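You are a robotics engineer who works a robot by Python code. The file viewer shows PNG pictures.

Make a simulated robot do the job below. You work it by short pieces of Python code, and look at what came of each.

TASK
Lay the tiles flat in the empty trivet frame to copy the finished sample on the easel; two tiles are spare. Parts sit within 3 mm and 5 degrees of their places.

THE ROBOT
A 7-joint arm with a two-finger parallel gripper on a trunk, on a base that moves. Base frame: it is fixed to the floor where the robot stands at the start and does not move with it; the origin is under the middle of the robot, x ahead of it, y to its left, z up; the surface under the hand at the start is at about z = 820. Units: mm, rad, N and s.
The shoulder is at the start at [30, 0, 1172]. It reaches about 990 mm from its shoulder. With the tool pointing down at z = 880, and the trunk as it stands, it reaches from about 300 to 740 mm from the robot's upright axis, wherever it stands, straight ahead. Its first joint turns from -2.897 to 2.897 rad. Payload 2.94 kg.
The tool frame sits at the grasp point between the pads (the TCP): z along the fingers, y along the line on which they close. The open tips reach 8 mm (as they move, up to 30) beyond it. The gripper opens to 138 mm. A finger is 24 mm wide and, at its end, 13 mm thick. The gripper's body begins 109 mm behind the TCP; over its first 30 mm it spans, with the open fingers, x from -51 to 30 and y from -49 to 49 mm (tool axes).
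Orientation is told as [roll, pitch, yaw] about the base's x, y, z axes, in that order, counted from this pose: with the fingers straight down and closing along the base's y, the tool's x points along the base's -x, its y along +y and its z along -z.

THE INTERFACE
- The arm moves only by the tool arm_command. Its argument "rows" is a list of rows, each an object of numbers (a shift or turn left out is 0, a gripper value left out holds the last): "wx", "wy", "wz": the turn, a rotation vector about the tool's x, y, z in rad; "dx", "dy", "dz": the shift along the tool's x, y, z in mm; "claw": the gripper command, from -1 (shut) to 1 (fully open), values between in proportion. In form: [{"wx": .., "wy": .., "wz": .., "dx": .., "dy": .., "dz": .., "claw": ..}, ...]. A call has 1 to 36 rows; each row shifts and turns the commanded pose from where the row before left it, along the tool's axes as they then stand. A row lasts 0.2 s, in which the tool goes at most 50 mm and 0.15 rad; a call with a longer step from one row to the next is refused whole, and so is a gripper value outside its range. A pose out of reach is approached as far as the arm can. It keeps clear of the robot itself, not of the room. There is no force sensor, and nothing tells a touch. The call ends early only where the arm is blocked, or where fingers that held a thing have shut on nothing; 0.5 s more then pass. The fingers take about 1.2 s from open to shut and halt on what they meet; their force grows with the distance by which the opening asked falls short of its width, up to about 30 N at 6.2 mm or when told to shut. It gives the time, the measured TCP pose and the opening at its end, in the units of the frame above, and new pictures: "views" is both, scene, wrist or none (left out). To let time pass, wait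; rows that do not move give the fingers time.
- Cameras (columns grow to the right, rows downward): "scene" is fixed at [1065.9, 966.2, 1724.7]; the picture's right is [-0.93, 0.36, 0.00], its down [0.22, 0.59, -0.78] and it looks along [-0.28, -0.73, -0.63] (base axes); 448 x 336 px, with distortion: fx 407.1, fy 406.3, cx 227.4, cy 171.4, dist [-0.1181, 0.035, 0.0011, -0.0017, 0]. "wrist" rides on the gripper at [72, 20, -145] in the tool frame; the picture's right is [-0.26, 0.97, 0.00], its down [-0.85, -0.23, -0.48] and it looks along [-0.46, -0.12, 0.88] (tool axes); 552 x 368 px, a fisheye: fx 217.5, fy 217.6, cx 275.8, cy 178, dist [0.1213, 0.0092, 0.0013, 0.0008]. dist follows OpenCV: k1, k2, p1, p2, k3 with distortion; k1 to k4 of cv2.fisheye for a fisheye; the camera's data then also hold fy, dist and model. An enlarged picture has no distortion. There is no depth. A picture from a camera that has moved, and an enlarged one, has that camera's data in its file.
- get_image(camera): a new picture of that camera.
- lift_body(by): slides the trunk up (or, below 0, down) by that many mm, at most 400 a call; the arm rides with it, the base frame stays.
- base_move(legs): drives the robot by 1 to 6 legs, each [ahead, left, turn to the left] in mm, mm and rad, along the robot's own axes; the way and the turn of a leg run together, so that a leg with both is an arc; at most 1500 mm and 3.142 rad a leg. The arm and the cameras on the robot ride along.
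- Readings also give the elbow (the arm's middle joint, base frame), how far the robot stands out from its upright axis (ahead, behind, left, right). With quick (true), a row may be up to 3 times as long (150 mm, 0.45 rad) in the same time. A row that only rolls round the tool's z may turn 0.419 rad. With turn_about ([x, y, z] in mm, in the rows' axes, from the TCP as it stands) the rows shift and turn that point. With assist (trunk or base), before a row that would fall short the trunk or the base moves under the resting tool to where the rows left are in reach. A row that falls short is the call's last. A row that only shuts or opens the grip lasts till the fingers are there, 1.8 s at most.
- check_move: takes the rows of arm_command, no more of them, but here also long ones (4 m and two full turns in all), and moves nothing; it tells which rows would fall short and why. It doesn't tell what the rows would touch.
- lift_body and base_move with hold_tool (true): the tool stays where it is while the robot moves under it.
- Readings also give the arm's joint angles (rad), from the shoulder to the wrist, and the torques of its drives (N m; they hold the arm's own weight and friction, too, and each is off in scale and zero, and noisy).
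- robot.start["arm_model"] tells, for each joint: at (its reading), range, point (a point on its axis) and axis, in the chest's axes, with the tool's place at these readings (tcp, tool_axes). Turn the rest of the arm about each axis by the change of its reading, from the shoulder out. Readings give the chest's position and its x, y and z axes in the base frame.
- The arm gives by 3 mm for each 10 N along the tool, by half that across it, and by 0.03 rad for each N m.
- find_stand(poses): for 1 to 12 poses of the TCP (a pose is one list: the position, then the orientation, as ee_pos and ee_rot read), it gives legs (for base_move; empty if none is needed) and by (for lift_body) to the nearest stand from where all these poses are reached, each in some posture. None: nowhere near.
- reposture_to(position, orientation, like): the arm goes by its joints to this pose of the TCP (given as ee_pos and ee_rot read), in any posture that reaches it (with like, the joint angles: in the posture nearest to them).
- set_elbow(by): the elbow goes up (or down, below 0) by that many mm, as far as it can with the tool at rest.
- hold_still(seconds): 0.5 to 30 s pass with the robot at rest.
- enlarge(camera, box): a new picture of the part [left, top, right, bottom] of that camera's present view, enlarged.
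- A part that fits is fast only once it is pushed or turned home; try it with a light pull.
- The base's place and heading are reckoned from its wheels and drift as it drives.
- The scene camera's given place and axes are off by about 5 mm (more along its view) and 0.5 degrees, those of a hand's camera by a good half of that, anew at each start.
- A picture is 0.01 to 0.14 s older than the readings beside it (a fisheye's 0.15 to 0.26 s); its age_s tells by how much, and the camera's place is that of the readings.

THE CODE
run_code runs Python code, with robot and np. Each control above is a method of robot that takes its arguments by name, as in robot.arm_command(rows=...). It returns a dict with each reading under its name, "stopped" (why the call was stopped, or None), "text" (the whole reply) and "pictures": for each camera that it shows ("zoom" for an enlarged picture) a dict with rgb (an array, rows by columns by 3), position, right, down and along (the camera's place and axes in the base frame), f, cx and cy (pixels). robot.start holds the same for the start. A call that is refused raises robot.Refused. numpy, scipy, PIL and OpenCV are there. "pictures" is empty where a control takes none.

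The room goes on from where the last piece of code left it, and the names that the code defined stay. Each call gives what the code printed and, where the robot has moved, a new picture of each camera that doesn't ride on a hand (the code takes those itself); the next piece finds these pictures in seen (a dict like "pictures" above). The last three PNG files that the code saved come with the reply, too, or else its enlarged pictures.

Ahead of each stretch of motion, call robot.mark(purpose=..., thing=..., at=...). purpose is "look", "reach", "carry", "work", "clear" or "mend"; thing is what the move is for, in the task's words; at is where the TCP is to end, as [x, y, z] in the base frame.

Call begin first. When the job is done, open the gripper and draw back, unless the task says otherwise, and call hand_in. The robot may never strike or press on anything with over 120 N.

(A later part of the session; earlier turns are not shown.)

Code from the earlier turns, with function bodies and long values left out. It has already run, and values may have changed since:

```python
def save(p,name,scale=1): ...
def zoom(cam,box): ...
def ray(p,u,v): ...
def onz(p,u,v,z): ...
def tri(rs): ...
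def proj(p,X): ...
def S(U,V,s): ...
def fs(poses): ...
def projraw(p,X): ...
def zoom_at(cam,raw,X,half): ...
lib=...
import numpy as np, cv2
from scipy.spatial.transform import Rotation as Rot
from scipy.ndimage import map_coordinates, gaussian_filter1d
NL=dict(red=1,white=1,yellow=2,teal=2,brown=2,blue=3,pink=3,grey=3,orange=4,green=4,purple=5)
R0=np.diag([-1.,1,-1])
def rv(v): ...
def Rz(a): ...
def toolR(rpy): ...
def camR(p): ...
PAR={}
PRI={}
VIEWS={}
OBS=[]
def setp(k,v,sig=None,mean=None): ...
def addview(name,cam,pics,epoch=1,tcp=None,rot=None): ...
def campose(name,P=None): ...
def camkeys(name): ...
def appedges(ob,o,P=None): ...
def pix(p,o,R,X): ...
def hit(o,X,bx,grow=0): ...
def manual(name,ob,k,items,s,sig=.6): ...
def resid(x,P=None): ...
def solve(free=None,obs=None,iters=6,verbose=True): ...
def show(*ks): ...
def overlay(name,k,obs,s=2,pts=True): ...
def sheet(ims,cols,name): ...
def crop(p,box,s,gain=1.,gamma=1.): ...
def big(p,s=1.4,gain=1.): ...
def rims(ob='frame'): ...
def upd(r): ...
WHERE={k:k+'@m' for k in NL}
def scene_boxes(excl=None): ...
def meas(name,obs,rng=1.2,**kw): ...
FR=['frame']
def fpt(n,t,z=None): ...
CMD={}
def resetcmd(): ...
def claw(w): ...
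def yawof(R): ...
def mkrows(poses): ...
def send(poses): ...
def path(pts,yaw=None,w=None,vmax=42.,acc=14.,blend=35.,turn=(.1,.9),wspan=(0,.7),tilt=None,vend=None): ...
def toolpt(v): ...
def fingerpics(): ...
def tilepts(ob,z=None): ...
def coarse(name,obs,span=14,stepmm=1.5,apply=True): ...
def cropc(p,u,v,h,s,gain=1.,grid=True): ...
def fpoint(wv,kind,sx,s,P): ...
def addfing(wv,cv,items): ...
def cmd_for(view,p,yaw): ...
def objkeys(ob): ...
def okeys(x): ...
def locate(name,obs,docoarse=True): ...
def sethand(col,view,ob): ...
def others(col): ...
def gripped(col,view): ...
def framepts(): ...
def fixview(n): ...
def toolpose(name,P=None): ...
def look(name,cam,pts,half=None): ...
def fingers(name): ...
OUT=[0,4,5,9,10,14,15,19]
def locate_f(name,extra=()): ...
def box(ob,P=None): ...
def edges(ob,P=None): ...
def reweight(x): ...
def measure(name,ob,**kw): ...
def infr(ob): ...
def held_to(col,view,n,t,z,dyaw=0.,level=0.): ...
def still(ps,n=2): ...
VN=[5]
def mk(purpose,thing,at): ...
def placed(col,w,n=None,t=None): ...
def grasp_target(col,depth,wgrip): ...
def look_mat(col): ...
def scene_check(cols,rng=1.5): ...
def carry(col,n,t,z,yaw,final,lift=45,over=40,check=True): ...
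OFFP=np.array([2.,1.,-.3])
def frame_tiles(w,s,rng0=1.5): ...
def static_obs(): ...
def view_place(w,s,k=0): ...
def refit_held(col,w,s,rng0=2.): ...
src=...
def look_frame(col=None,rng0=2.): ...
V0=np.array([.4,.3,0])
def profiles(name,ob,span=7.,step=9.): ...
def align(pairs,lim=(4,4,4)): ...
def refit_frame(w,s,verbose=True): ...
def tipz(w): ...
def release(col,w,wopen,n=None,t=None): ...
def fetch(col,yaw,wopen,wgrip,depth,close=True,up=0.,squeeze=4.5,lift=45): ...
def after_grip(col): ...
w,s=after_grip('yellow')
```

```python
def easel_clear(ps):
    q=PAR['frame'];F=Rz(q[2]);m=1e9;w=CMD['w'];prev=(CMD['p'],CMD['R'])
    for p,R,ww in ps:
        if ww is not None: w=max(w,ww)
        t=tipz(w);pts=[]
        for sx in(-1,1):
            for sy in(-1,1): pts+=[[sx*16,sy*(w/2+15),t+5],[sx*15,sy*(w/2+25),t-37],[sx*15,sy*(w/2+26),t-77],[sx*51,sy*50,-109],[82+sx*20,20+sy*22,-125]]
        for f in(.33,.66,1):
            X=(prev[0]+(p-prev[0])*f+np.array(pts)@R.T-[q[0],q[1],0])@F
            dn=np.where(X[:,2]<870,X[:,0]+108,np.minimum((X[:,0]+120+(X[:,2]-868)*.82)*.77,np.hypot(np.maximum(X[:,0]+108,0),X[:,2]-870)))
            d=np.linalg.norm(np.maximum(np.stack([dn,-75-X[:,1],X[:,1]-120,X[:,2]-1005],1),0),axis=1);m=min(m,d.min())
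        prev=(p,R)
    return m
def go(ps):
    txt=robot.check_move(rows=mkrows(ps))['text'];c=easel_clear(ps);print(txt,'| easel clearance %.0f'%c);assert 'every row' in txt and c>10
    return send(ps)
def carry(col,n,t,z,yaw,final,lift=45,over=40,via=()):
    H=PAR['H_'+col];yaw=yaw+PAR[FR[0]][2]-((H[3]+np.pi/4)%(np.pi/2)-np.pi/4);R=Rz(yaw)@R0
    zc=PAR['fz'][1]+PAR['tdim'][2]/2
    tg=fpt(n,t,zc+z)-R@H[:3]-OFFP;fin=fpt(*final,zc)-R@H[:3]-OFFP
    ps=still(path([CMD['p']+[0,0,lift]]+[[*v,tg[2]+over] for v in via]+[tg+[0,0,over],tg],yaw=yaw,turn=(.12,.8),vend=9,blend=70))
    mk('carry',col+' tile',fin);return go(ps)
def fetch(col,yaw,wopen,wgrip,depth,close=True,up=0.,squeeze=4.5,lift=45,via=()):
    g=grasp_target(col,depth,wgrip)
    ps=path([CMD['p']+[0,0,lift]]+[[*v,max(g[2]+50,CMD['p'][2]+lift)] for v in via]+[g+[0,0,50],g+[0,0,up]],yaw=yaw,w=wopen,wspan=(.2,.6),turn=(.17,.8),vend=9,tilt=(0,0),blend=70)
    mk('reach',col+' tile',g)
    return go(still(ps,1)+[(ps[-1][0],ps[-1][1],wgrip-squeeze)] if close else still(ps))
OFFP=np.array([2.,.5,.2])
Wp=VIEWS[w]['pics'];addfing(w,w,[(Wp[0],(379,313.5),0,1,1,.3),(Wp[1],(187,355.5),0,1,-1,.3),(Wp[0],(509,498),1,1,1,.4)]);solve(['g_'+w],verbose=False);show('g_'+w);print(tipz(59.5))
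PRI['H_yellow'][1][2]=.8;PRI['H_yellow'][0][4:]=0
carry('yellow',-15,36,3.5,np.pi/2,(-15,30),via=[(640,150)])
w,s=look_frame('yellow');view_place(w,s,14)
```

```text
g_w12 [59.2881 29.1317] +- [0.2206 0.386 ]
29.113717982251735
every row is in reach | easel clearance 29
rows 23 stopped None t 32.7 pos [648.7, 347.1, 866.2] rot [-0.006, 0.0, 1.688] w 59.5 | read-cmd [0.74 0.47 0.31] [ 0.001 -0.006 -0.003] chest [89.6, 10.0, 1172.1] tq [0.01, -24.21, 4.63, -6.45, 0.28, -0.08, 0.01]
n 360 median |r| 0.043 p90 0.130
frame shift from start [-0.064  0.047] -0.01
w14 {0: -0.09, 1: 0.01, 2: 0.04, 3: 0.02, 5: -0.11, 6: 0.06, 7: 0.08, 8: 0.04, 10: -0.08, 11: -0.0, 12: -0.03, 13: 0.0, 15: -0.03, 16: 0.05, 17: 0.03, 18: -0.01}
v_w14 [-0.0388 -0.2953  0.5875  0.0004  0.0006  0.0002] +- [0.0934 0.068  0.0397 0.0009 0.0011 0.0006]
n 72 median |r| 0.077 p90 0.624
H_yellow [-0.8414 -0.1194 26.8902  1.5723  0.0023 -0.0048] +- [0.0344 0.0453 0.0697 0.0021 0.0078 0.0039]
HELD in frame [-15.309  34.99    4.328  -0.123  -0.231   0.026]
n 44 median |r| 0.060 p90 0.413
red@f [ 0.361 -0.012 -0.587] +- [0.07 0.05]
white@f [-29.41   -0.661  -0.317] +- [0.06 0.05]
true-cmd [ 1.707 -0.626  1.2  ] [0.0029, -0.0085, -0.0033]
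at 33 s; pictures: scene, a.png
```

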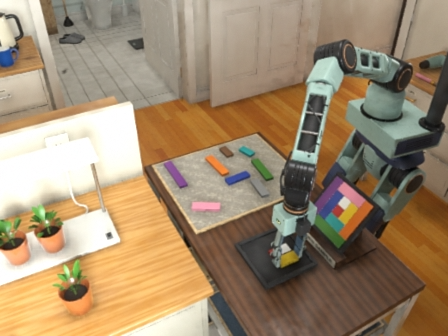

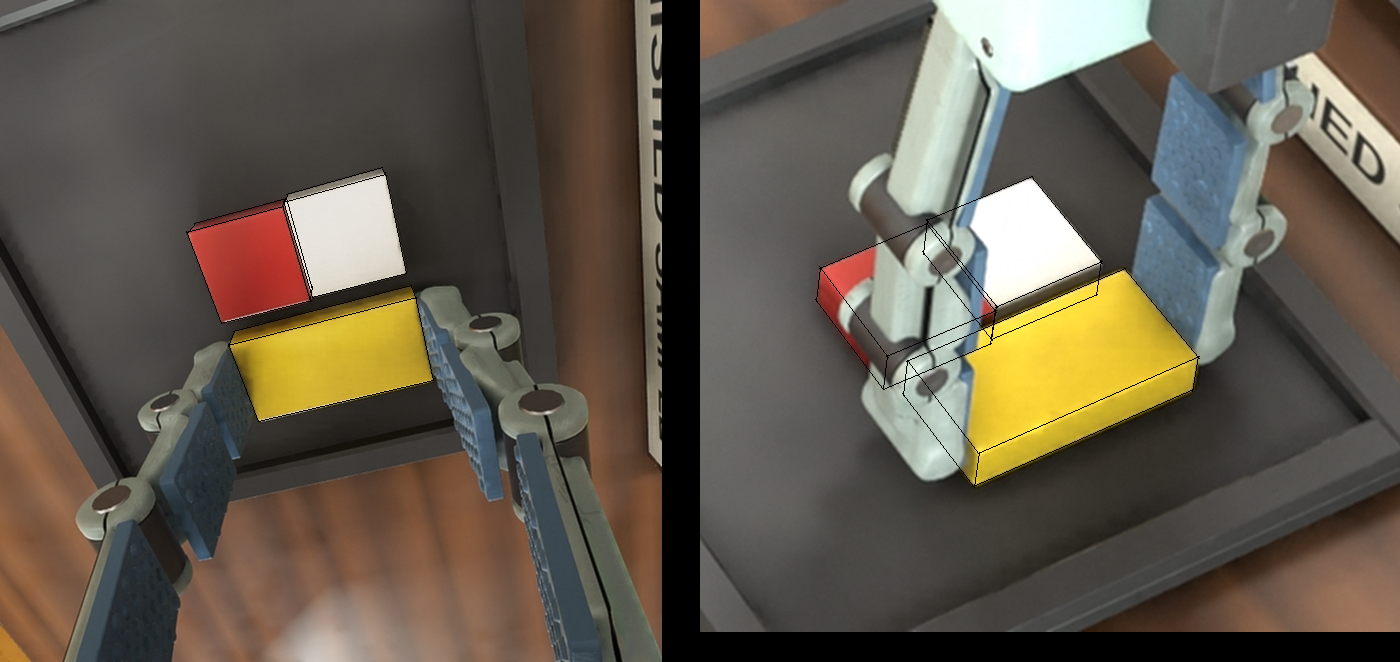

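```python
def slide(col,w,pts,n=2,**kw): return send(still([(*held_to(col,w,*x,**kw),None) for x in pts],n))
slide('yellow',w,[(-15.1,33,2.4),(-15,31,1.1),(-15,30,.6)])
w,s=look_frame('yellow');view_place(w,s,14)
```

```text
rows 5 stopped None t 33.8 pos [650.1, 342.5, 861.7] rot [-0.007, -0.002, 1.684] w 59.5 | read-cmd [ 1.23  0.78 -0.46] [ 0.003 -0.007 -0.009] chest [89.6, 9.9, 1172.1] tq [-0.13, -24.06, 3.84, -5.96, 0.14, 0.04, 0.07]
n 363 median |r| 0.044 p90 0.150
frame shift from start [-0.046  0.009] 0.02
w15 {0: -0.1, 1: 0.02, 2: 0.04, 3: 0.02, 5: -0.1, 6: 0.03, 7: 0.05, 8: 0.15, 10: -0.05, 11: -0.02, 12: -0.04, 13: -0.01, 15: -0.03, 16: 0.05, 17: 0.02, 18: -0.01}
v_w15 [-0.2906  0.3403  0.1996  0.0012 -0.      0.    ] +- [0.0879 0.0624 0.0407 0.0009 0.0011 0.0006]
n 60 median |r| 0.093 p90 0.610
H_yellow [-0.8837 -0.1281 26.9743  1.5728 -0.0008 -0.0055] +- [0.0431 0.0492 0.072  0.0026 0.0079 0.004 ]
HELD in frame [-14.966  31.022   0.021  -0.134  -0.145  -0.194]
n 43 median |r| 0.042 p90 0.468
red@f [ 0.379  0.051 -0.675] +- [0.07 0.05]
white@f [-29.413  -0.649  -0.339] +- [0.06 0.05]
true-cmd [1.642 0.292 0.704] [0.0035, -0.0077, -0.0056]
at 34 s; pictures: scene, a.png
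```

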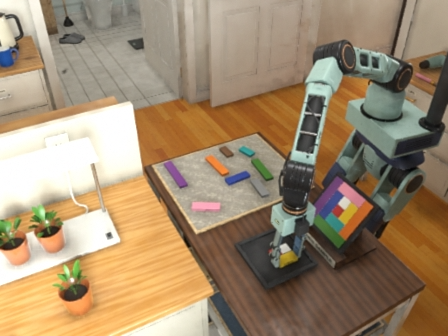

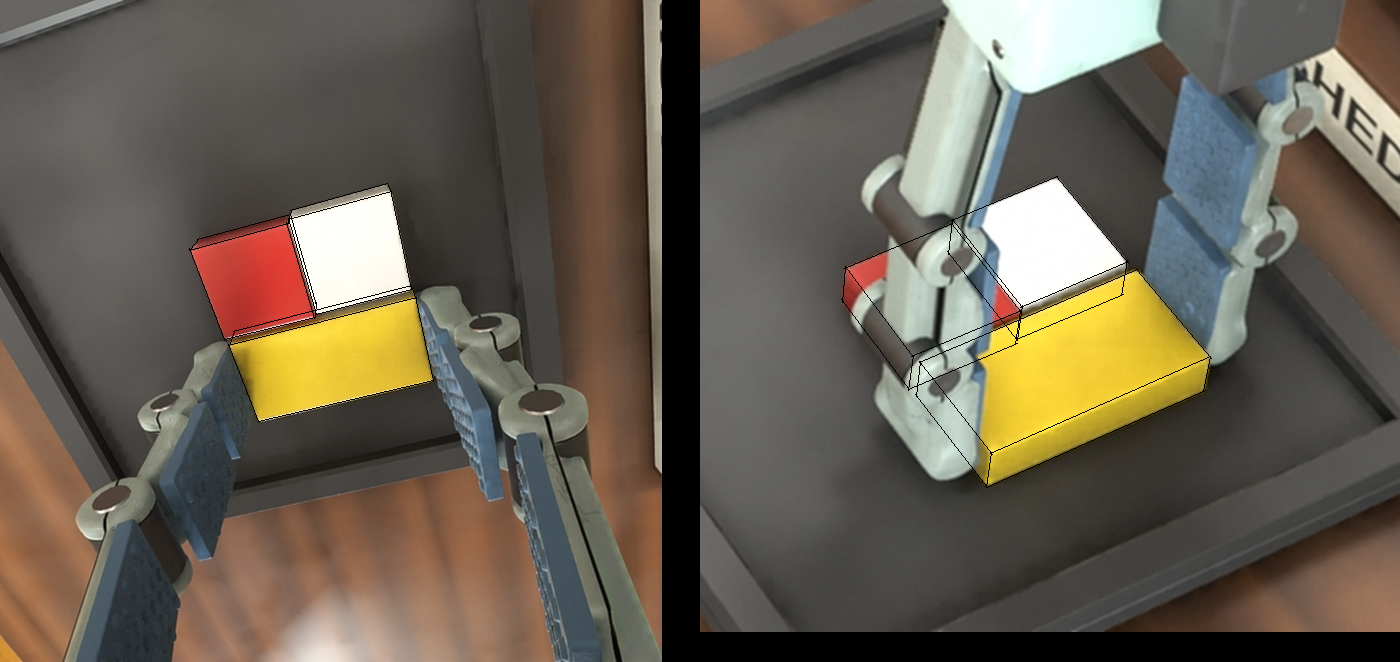

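```python
slide('yellow',w,[(-15,29.9,.4)],n=0)
release('yellow',w,70,-15,30)
fetch('teal',PAR['teal@m'][2]-np.pi/2,74,59.6,7.5,via=[(640,150)])
w,s=after_grip('teal')
```

```text
rows 1 stopped None t 34.4 pos [649.8, 340.6, 862.5] rot [-0.007, 0.001, 1.695] w 59.5 | read-cmd [ 0.82  0.   -0.04] [-0.    -0.007 -0.   ] chest [89.6, 9.9, 1172.1] tq [0.74, -24.2, 4.74, -6.59, 0.19, -0.05, -0.1]
rows 1 stopped None t 35.0 pos [649.9, 340.6, 862.5] rot [-0.007, 0.001, 1.695] w 69.8 | read-cmd [ 0.92  0.   -0.04] [-0.    -0.007 -0.   ] chest [89.6, 9.9, 1172.1] tq [0.54, -24.48, 4.33, -5.73, 0.15, -0.09, 0.06]
every row is in reach | easel clearance 22
rows 20 stopped None t 40.0 pos [550.0, -173.6, 860.8] rot [0.0, 0.0, 0.442] w 59.4 | read-cmd [-0.09 -1.09 -0.08] [ 0.  0. -0.] chest [87.9, 10.8, 1171.6] tq [0.36, -19.23, 2.22, -4.66, 0.21, -0.03, -0.02]
n 129 median |r| 0.213 p90 0.539
v_w16 [-0.4127  1.8987 -0.9565 -0.001  -0.0068 -0.0058] +- [0.1007 0.0994 0.1464 0.0007 0.0009 0.0006]
n 40 median |r| 0.122 p90 0.405
moved by grip [-0.311  1.524 -0.004]
H_teal [-1.1197 -0.1545 27.6425  1.5718  0.0071 -0.005 ] +- [0.]
true-cmd [ 0.173  1.031 -0.012]
frame shift from start [-0.074  0.084] 0.01
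s17 {0: 0.0, 1: 0.06, 2: 0.05, 3: -0.21, 5: 0.05, 9: -0.07, 10: 0.26, 11: -0.02, 12: -0.03, 13: -0.0, 15: -0.0, 19: -0.04}
n 70 median |r| 0.072 p90 0.603
red@f [ 0.605 -0.293  0.068] +- [0.09 0.14]
white@f [-29.384  -0.596  -0.222] +- [0.14 0.15]
yellow@f [-15.002  29.219   0.561] +- [0.09 0.06]
at 40 s; pictures: scene, a.png
```

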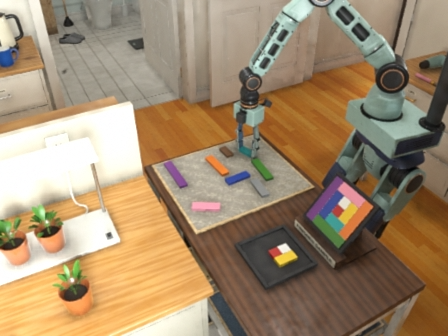

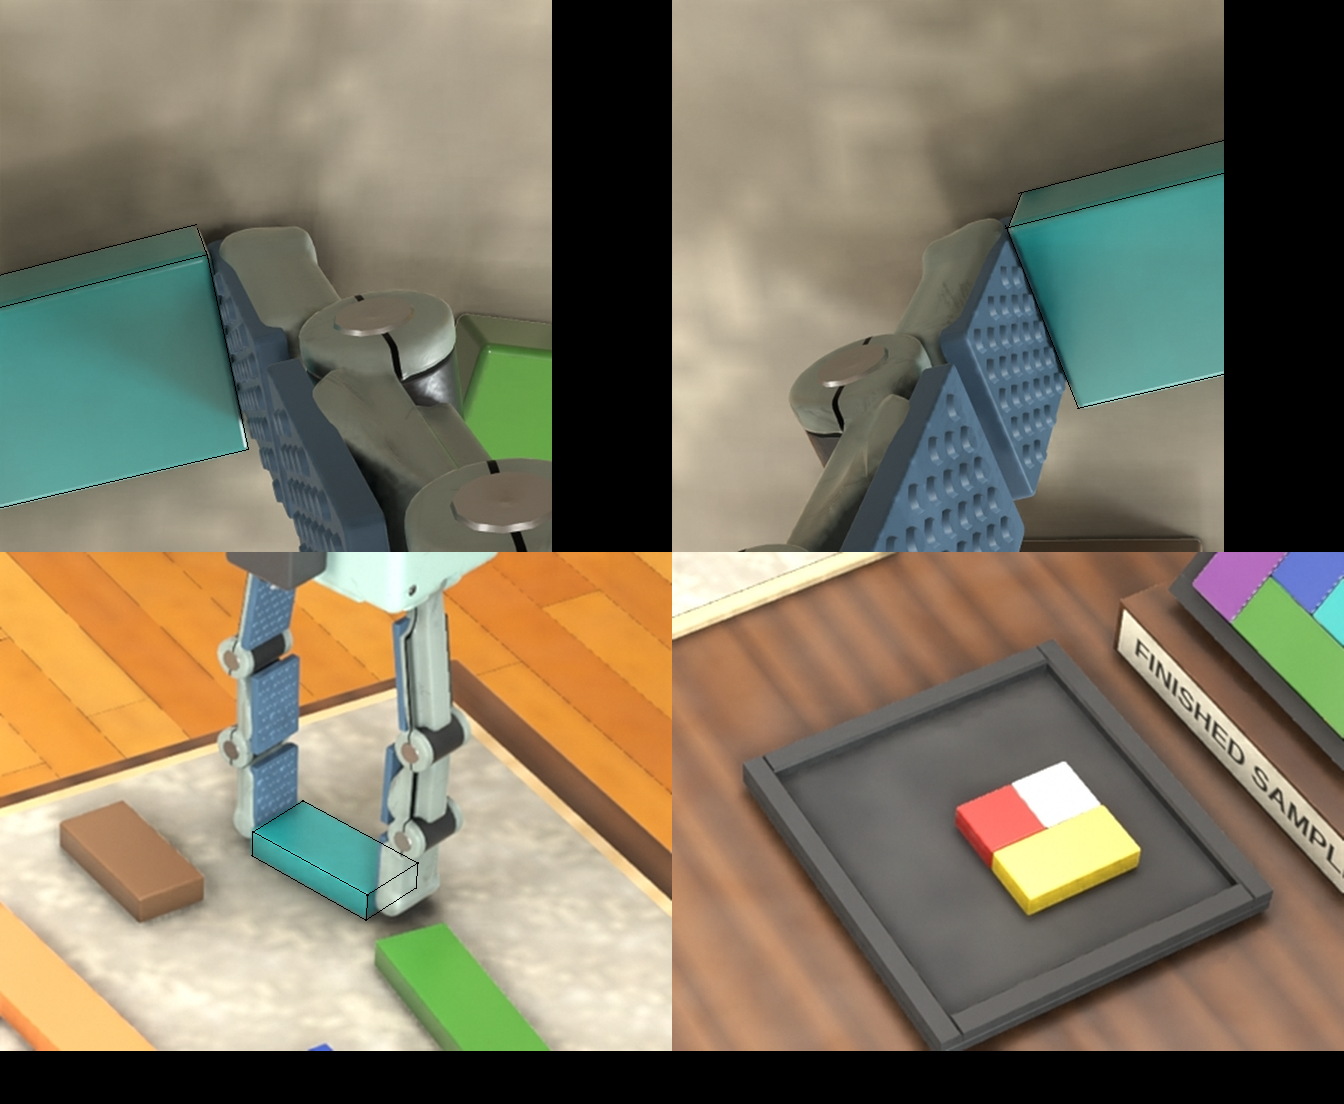

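```python
def loosen(col): PRI['H_'+col][1][2]=.8;PRI['H_'+col][0][4:]*=.5
loosen('teal')
carry('teal',36,15,3.5,0,(30,15))
w,s=look_frame('teal');view_place(w,s,14)
```

```text
every row is in reach | easel clearance 59
rows 20 stopped None t 44.1 pos [701.2, 332.4, 865.9] rot [0.004, -0.001, 0.12] w 59.4 | read-cmd [ 1.09 -0.42 -0.91] [ 0.004 -0.001  0.   ] chest [89.6, 11.3, 1171.8] tq [0.34, -26.94, 1.87, -7.25, 0.19, -0.12, 0.03]
n 498 median |r| 0.063 p90 0.262
frame shift from start [-0.074 -0.019] 0.04
w18 {0: -0.06, 1: 0.03, 2: 0.03, 3: -0.03, 5: -0.08, 6: 0.03, 7: 0.02, 8: 0.01, 10: 0.11, 11: -0.02, 12: -0.05, 13: 0.0, 15: -0.04, 16: 0.01, 17: -0.01, 18: -0.02}
v_w18 [ 0.6685  1.23    0.9157 -0.0001  0.001   0.0012] +- [0.0496 0.0453 0.034  0.0002 0.0005 0.0002]
n 69 median |r| 0.080 p90 0.437
H_teal [-0.9417 -0.3192 27.3935  1.5702  0.0104  0.    ] +- [0.039  0.0475 0.0851 0.0022 0.0083 0.0043]
HELD in frame [35.838 13.343  2.89  -0.186  0.546 -0.278]
n 60 median |r| 0.041 p90 0.451
red@f [ 0.581 -0.345  0.227] +- [0.07 0.07]
white@f [-29.332  -0.587  -0.18 ] +- [0.06 0.07]
yellow@f [-15.104  29.327   0.377] +- [0.05 0.04]
true-cmd [ 2.191 -1.196 -0.658] [0.0049, -0.0003, -0.0011]
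at 44 s; pictures: scene, a.png
```

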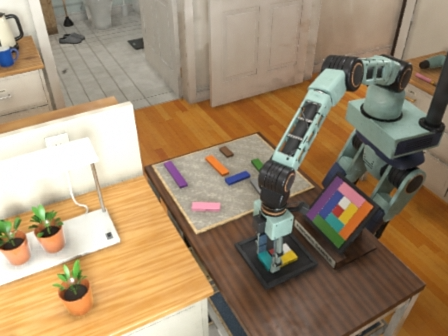

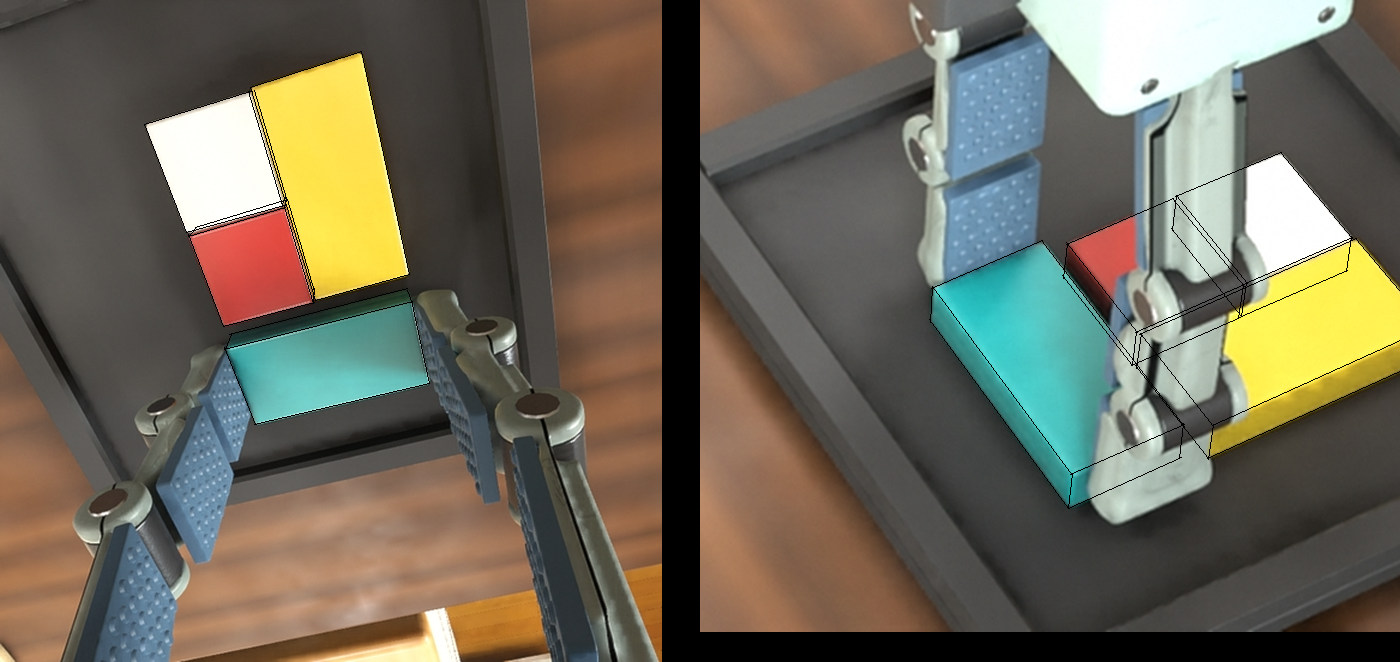

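```python
slide('teal',w,[(33.5,14.2,2.),(31.2,14.7,1.2),(30.1,14.7,.8)])
w,s=look_frame('teal');view_place(w,s,14)
```

```text
rows 5 stopped None t 45.2 pos [694.9, 333.3, 864.7] rot [0.004, -0.001, 0.12] w 59.4 | read-cmd [ 0.65 -0.17 -0.02] [ 0.004 -0.001 -0.003] chest [89.6, 11.2, 1171.8] tq [0.24, -26.13, 2.38, -7.01, 0.19, -0.06, -0.01]
n 511 median |r| 0.054 p90 0.279
frame shift from start [-0.076 -0.019] 0.01
w19 {0: -0.07, 1: 0.03, 2: 0.02, 3: -0.02, 5: -0.05, 6: 0.04, 7: 0.02, 8: 0.02, 10: 0.12, 11: -0.02, 12: -0.03, 13: -0.01, 15: -0.04, 16: 0.02, 17: -0.0, 18: -0.01}
v_w19 [ 1.0755  0.3918 -0.0011  0.0012 -0.0003 -0.0011] +- [0.0446 0.0448 0.0311 0.0002 0.0004 0.0002]
n 58 median |r| 0.087 p90 0.497
H_teal [-1.0216 -0.4205 27.511   1.5688  0.0079  0.0008] +- [0.0455 0.0506 0.085  0.0026 0.0085 0.0044]
HELD in frame [30.501 15.015  1.189 -0.25   0.313 -0.238]
n 52 median |r| 0.043 p90 0.487
red@f [ 0.319 -0.355  1.079] +- [0.08 0.07]
white@f [-29.333  -0.603  -0.174] +- [0.13 0.08]
yellow@f [-15.109  29.308   0.353] +- [0.06 0.04]
true-cmd [ 2.423 -0.762 -0.153] [0.0052, -0.0018, -0.0045]
at 45 s; pictures: scene, a.png
```

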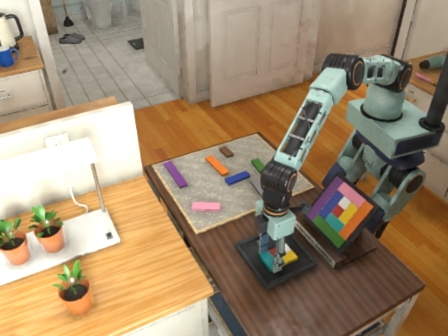

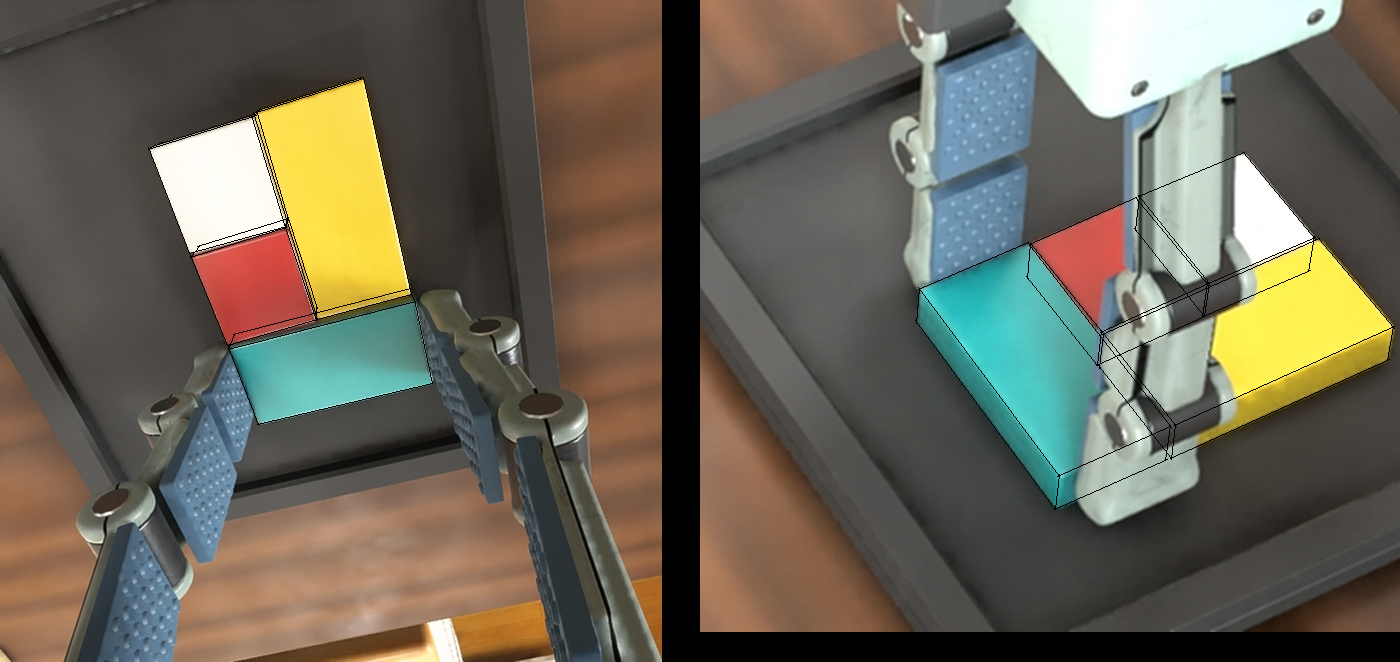

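```python
slide('teal',w,[(30.1,14.9,.2)],n=0)
release('teal',w,70,30.1,15)
fetch('blue',PAR['blue@m'][2]+np.pi/2,103,89.6,7.5)
w,s=after_grip('blue')
```

```text
rows 1 stopped None t 45.6 pos [694.6, 332.0, 863.5] rot [-0.001, 0.0, 0.128] w 59.4 | read-cmd [ 0.73 -1.3  -0.23] [-0.001 -0.     0.001] chest [89.6, 11.3, 1171.8] tq [0.12, -26.9, 1.66, -7.07, 0.15, -0.06, 0.02]
rows 1 stopped None t 46.2 pos [694.3, 333.5, 863.2] rot [-0.003, 0.0, 0.128] w 69.6 | read-cmd [ 0.43  0.2  -0.53] [-0.003 -0.     0.001] chest [89.6, 11.2, 1171.8] tq [0.38, -26.27, 1.94, -7.22, 0.26, 0.04, 0.01]
every row is in reach | easel clearance 50
rows 25 stopped None t 51.9 pos [640.0, -37.3, 855.5] rot [-0.002, -0.004, 1.748] w 89.5 | read-cmd [-1.19  1.32 -1.53] [ 0.004 -0.001 -0.006] chest [89.6, 11.2, 1171.9] tq [0.34, -21.72, 4.49, -4.57, 0.2, -0.17, 0.0]
n 191 median |r| 0.186 p90 0.478
v_w20 [-1.7009  0.7133 -0.8227  0.0011  0.0014  0.0004] +- [0.0316 0.0403 0.0421 0.0004 0.0003 0.0002]
n 40 median |r| 0.130 p90 0.241
moved by grip [-1.352 -0.184 -0.008]
H_blue [ 1.184   0.0353 22.8952 -1.574  -0.0038  0.0026] +- [0.]
true-cmd [ 0.23   0.691 -0.894]
frame shift from start [-0.074  0.076] 0.01
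s21 {0: 0.02, 1: 0.06, 2: 0.06, 3: -0.53, 5: 0.07, 9: -0.07, 10: 0.25, 11: -0.02, 12: -0.03, 13: 0.01, 15: -0.0, 19: -0.04}
n 92 median |r| 0.054 p90 0.546
red@f [ 0.289 -0.346  0.259] +- [0.14 0.15]
white@f [-29.623  -0.618   0.295] +- [0.14 0.15]
yellow@f [-15.119  29.208   0.688] +- [0.13 0.07]
teal@f [29.738 14.548  0.171] +- [0.07 0.1 ]
at 52 s; pictures: scene, a.png
```

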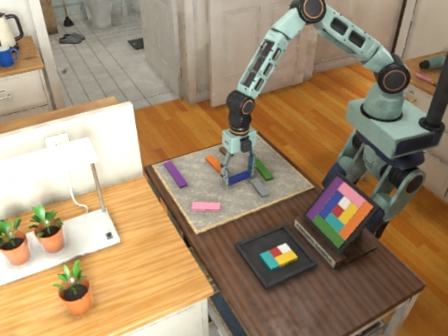

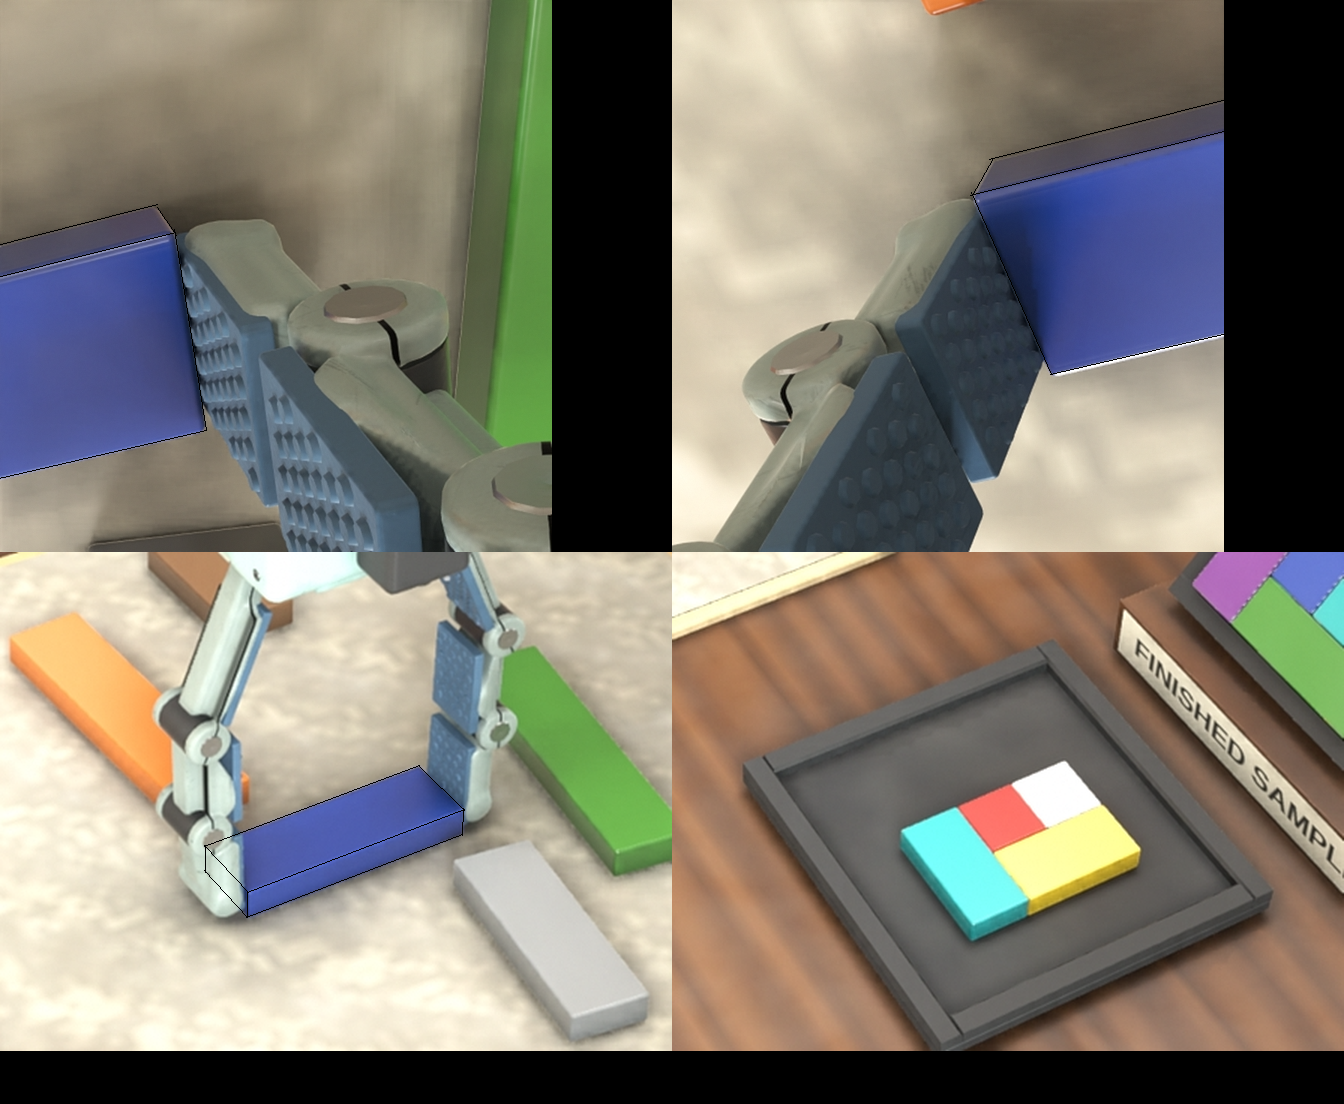

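```python
Wp=VIEWS[w]['pics'];addfing(w,w,[(Wp[0],(365.5,301.5),0,1,1,.3),(Wp[1],(134,350),0,1,-1,.3)])
Sp=VIEWS[s]['pics'][0];addfing(w,s,[(Sp,S(211,745-552,1.5),0,-1,-1,.4),(Sp,S(498,731-552,1.5),0,-1,1,.4),(Sp,S(508,638-552,1.5),1,-1,1,.4)][1:]+[(Sp,S(211,745-552,1.5),1,-1,-1,.4)])
solve(['g_'+w],verbose=False);show('g_'+w);print(tipz(89.5),[resid(x).round(2) for x in OBS[-2:]])
loosen('blue')
carry('blue',0,-36,3.5,np.pi/2,(0,-30),via=[(675,150)])
w,s=look_frame('blue');view_place(w,s,14)
```

```text
g_w20 [89.2707 24.5573] +- [0.2136 0.2497]
25.275276332237894 [array([-0.21, -0.09,  0.3 , -0.18]), array([-1.07, -0.14, -0.33, -0.13, -0.15, -0.51])]
every row is in reach | easel clearance 38
rows 15 stopped None t 55.0 pos [671.8, 279.1, 860.3] rot [-0.004, 0.002, 1.692] w 89.5 | read-cmd [ 0.26  0.09 -1.77] [-0.002 -0.004 -0.003] chest [89.6, 11.3, 1172.1] tq [0.48, -25.56, 4.64, -5.77, 0.21, 0.11, -0.03]
n 362 median |r| 0.063 p90 0.230
frame shift from start [0.003 0.081] 0.04
w22 {0: -0.06, 1: -0.03, 2: 0.05, 4: 0.34, 5: -0.12, 6: 0.02, 7: 0.06, 8: 0.03, 10: -0.02, 11: 0.02, 12: 0.01, 13: -0.0, 15: -0.03, 16: 0.03, 17: 0.02, 18: -0.02}
v_w22 [-0.0077  0.2116 -0.5395  0.001   0.0001  0.001 ] +- [0.0714 0.0418 0.055  0.0004 0.0008 0.0006]
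n 63 median |r| 0.097 p90 0.591
H_blue [ 1.0697 -0.0564 22.7218 -1.5682 -0.008   0.0081] +- [0.045  0.0525 0.0849 0.0018 0.0079 0.0036]
HELD in frame [ -0.874 -36.327   3.115   0.135   0.278   0.337]
n 133 median |r| 0.151 p90 0.631
red@f [0.151 0.612 0.009] +- [0.14 0.09]
white@f [-29.644   0.845   0.078] +- [0.07 0.08]
yellow@f [-15.112  29.116   0.362] +- [0.08 0.06]
teal@f [29.632 14.59   0.226] +- [0.04 0.07]
true-cmd [ 1.125 -0.096 -0.357] [0.0025, -0.003, -0.0028]
at 55 s; pictures: scene, a.png
```

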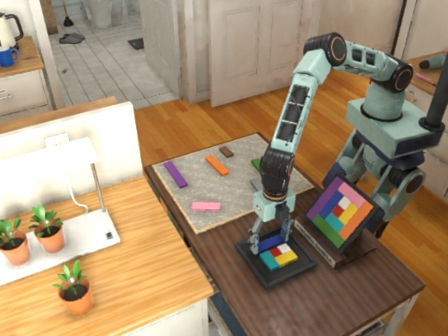

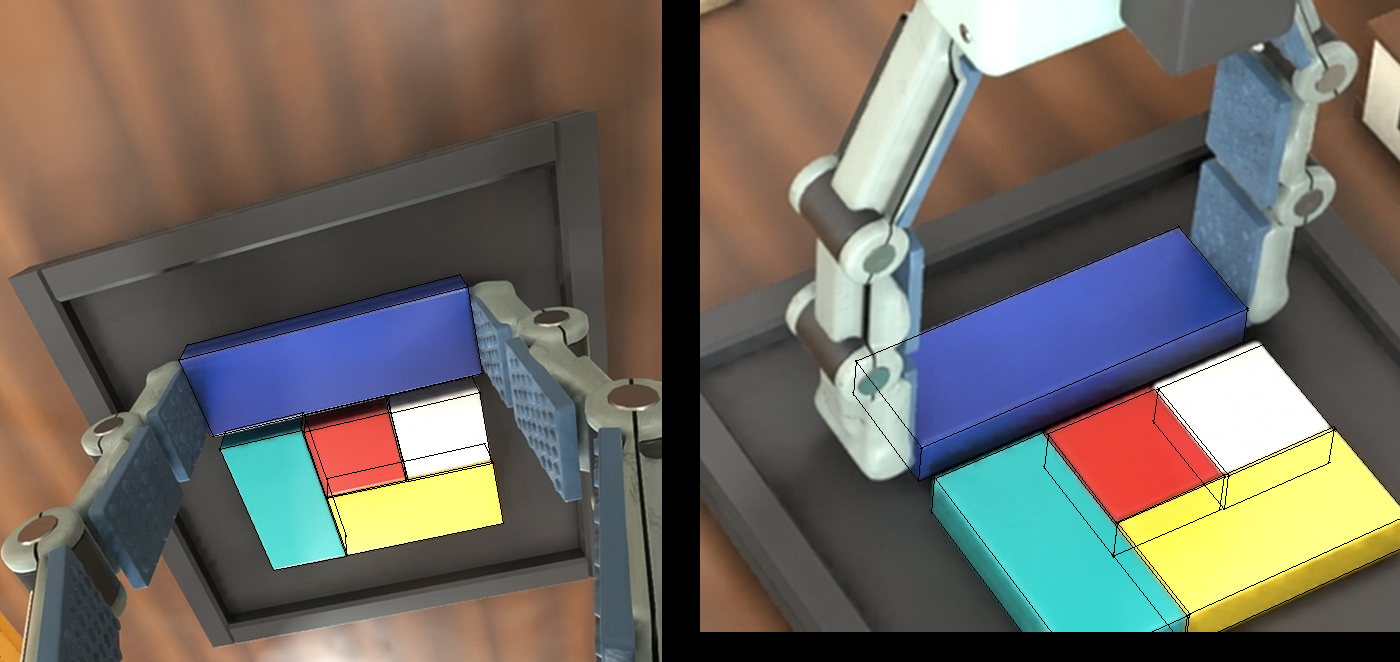

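```python
slide('blue',w,[(-.4,-34,2.2),(0,-31.2,1.3),(0,-30,.9)])
w,s=look_frame('blue');view_place(w,s,14)
```

```text
rows 5 stopped None t 56.1 pos [670.0, 286.7, 858.9] rot [-0.003, 0.002, 1.692] w 89.5 | read-cmd [-1.64  1.3  -0.95] [-0.002 -0.003 -0.   ] chest [89.7, 11.2, 1172.1] tq [-0.02, -24.73, 4.99, -5.91, 0.28, -0.19, 0.04]
n 345 median |r| 0.054 p90 0.190
frame shift from start [0.001 0.062] 0.04
w23 {0: -0.02, 1: -0.02, 2: 0.05, 4: 0.17, 5: -0.12, 6: 0.02, 7: 0.07, 8: 0.03, 10: -0.05, 11: 0.01, 12: -0.0, 13: -0.16, 15: -0.04, 16: 0.03, 17: 0.02, 18: -0.01}
v_w23 [ 0.3159 -0.7951  0.7002  0.0014 -0.0001  0.0014] +- [0.0694 0.0444 0.051  0.0004 0.0008 0.0006]
n 59 median |r| 0.101 p90 0.560
H_blue [ 0.9522 -0.0528 23.0711 -1.5681 -0.0093  0.0015] +- [0.0454 0.0532 0.0841 0.0019 0.008  0.0036]
HELD in frame [  0.031 -30.139   1.327   0.15   -0.116   0.454]
n 138 median |r| 0.133 p90 0.613
red@f [ 0.109 -0.158  0.126] +- [0.14 0.14]
white@f [-29.645  -0.161  -0.29 ] +- [0.07 0.15]
yellow@f [-15.133  29.187   0.361] +- [0.07 0.05]
teal@f [29.639 14.628  0.124] +- [0.04 0.08]
true-cmd [ 1.18  -0.351  0.419] [0.0018, -0.0033, -0.0003]
at 56 s; pictures: scene, a.png
```

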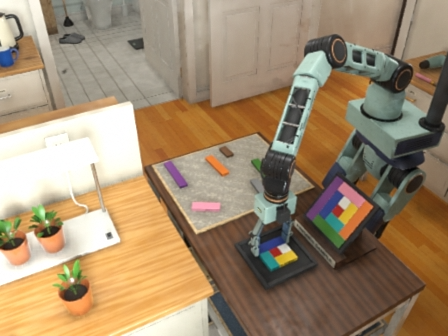

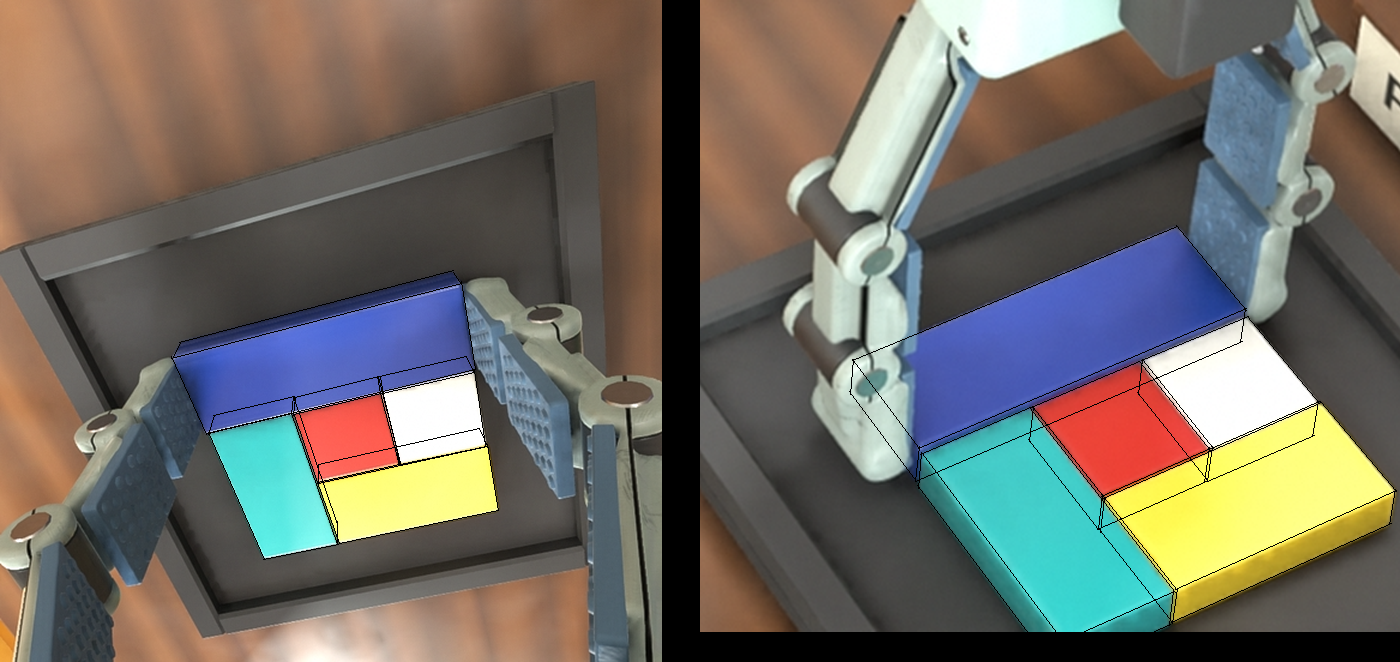

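```python
def tipz(w): return 29.6-64+np.sqrt(64**2-((w-42)/2)**2)
slide('blue',w,[(0,-30.1,.2)],n=0)
release('blue',w,100,0,-30.1)
fetch('pink',PAR['pink@m'][2]+np.pi/2,103.5,89.6,7.5,via=[(690,200)])
w,s=after_grip('pink')
```

```text
rows 1 stopped None t 56.6 pos [670.2, 285.4, 857.8] rot [-0.003, 0.002, 1.692] w 89.5 | read-cmd [-1.41 -0.03 -0.92] [-0.002 -0.003  0.002] chest [89.7, 11.3, 1172.1] tq [0.05, -24.52, 4.38, -6.47, 0.17, -0.1, 0.05]
rows 1 stopped None t 57.2 pos [670.3, 285.4, 857.9] rot [-0.004, 0.002, 1.692] w 99.9 | read-cmd [-1.31 -0.03 -0.82] [-0.002 -0.004  0.002] chest [89.6, 11.2, 1172.1] tq [0.36, -24.71, 4.69, -5.88, 0.16, -0.07, -0.03]
every row is in reach | easel clearance 32
rows 14 stopped None t 60.9 pos [788.7, 59.3, 857.2] rot [-0.003, -0.004, 1.186] w 89.6 | read-cmd [-1.04 -0.88  0.42] [ 0.003 -0.004 -0.001] chest [89.2, 10.2, 1172.0] tq [0.44, -25.9, 3.34, -6.61, 0.23, 0.05, 0.0]
n 103 median |r| 0.161 p90 0.254
v_w24 [-1.2686  0.2699  1.1091  0.0005 -0.0048 -0.0002] +- [0.1619 0.0817 0.2196 0.0013 0.0015 0.0003]
n 40 median |r| 0.172 p90 0.344
moved by grip [-1.148  1.043  0.001]
H_pink [-2.0136 -0.236  24.3894 -1.5678 -0.0067  0.0079] +- [0.]
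true-cmd [-0.565 -1.014  0.825]
frame shift from start [-0.075  0.118] -0.0
s25 {0: -0.03, 1: 0.04, 2: 0.03, 3: 0.24, 5: 0.02, 9: -0.11, 10: 0.27, 11: -0.02, 12: -0.03, 13: 0.0, 15: -0.0, 19: -0.04}
n 118 median |r| 0.054 p90 0.456
red@f [ 0.201 -0.138  0.054] +- [0.14 0.15]
white@f [-29.725  -0.187   0.05 ] +- [0.14 0.15]
yellow@f [-15.095  29.42    0.275] +- [0.13 0.07]
teal@f [29.759 14.922 -0.089] +- [0.06 0.1 ]
blue@f [  0.082 -29.782   0.031] +- [0.09 0.1 ]
at 61 s; pictures: scene, a.png
```

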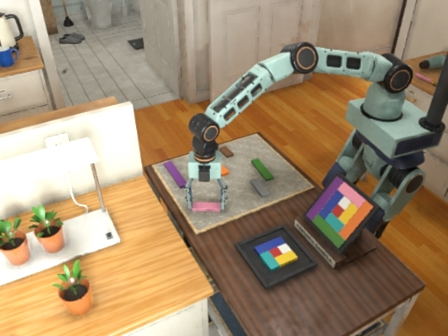

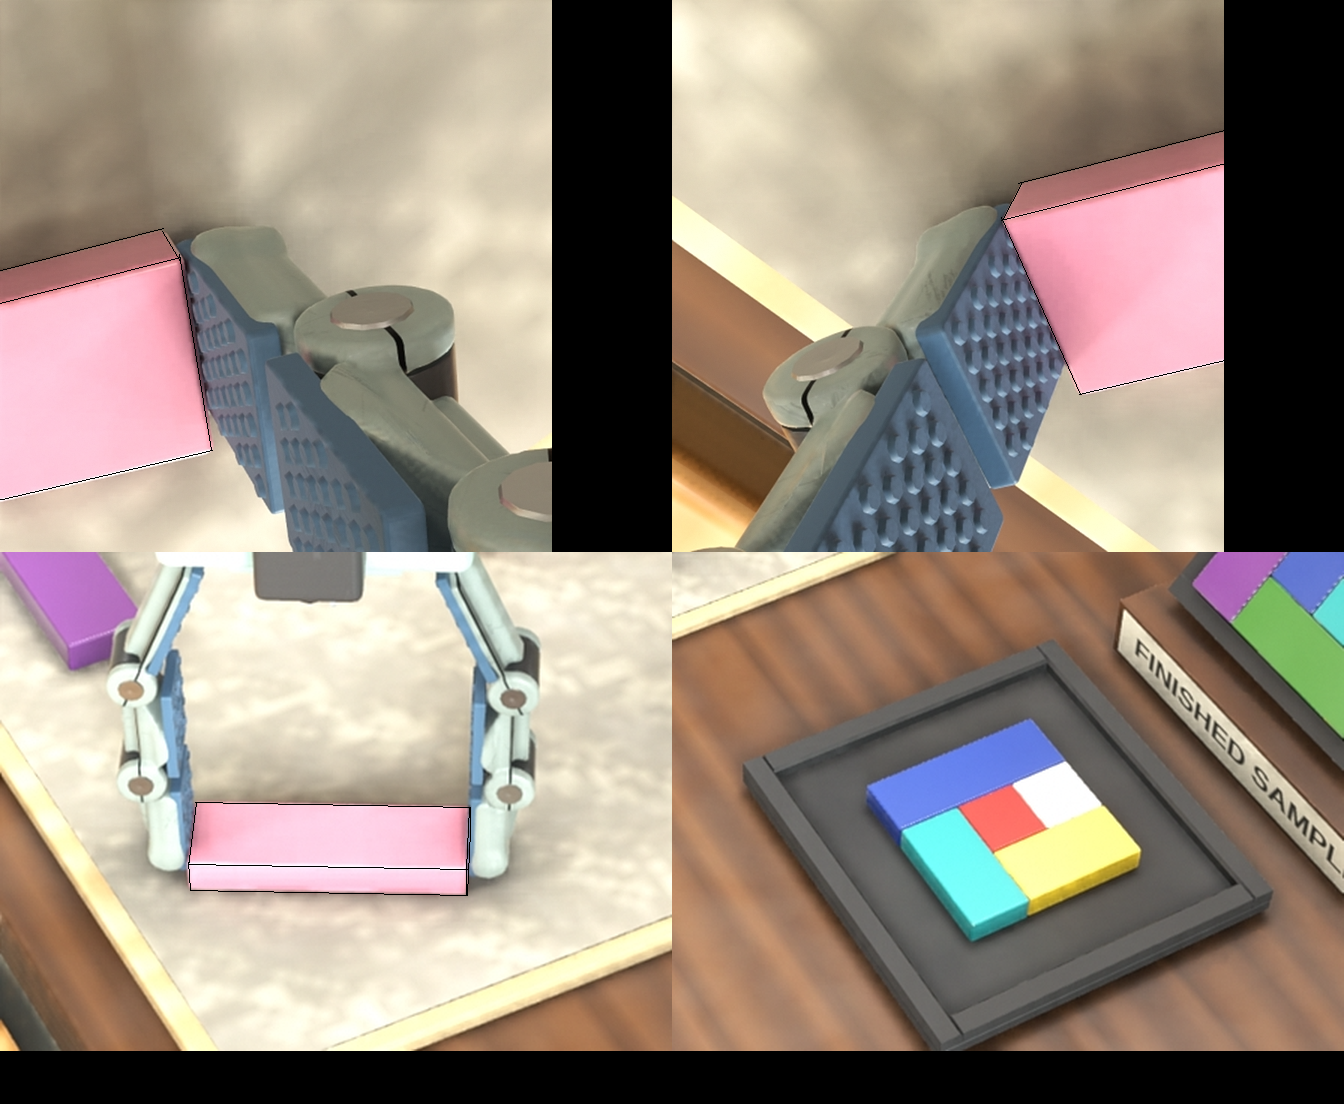

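```python
loosen('pink');OFFP=np.array([1.8,-.2,.1])
carry('pink',-63.5,0,10,0,(-60,0),over=35,via=[(660,220)])
w,s=look_frame('pink');view_place(w,s,14)
```

```text
every row is in reach | easel clearance 24
rows 16 stopped None t 64.2 pos [601.5, 307.4, 869.6] rot [0.004, -0.005, 0.114] w 89.6 | read-cmd [-0.94  0.73 -0.56] [ 0.005 -0.004 -0.004] chest [89.2, 10.2, 1171.7] tq [0.5, -23.63, 2.36, -5.55, 0.19, -0.08, -0.05]
n 483 median |r| 0.090 p90 0.397
frame shift from start [-0.072  0.124] -0.03
w26 {0: -0.09, 1: 0.02, 2: -0.0, 3: -0.03, 5: -0.01, 8: 0.02, 10: -0.07, 11: -0.14, 12: -0.08, 14: 0.35, 15: 0.06, 16: 0.05, 17: -0.07, 18: -0.01}
v_w26 [ 0.1407  0.3052 -0.3507  0.0006  0.004  -0.0003] +- [0.0466 0.0518 0.0568 0.0001 0.0003 0.0002]
n 73 median |r| 0.077 p90 0.512
H_pink [-1.6859 -0.2608 23.5073 -1.5703 -0.013   0.003 ] +- [0.0354 0.0528 0.071  0.0015 0.0077 0.0028]
HELD in frame [-64.762  -0.157  11.014  -0.275   0.656  -0.39 ]
n 172 median |r| 0.078 p90 0.526
red@f [ 0.163 -0.126  0.043] +- [0.14 0.15]
white@f [-29.64   -0.178  -0.005] +- [0.08 0.15]
yellow@f [-15.146  29.45    0.146] +- [0.08 0.04]
teal@f [29.634 14.914 -0.075] +- [0.05 0.06]
blue@f [ -0.03  -29.908   0.043] +- [0.08 0.05]
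true-cmd [ 0.863 -0.495  0.23 ] [0.0039, -0.001, -0.0027]
at 64 s; pictures: scene, a.png
```

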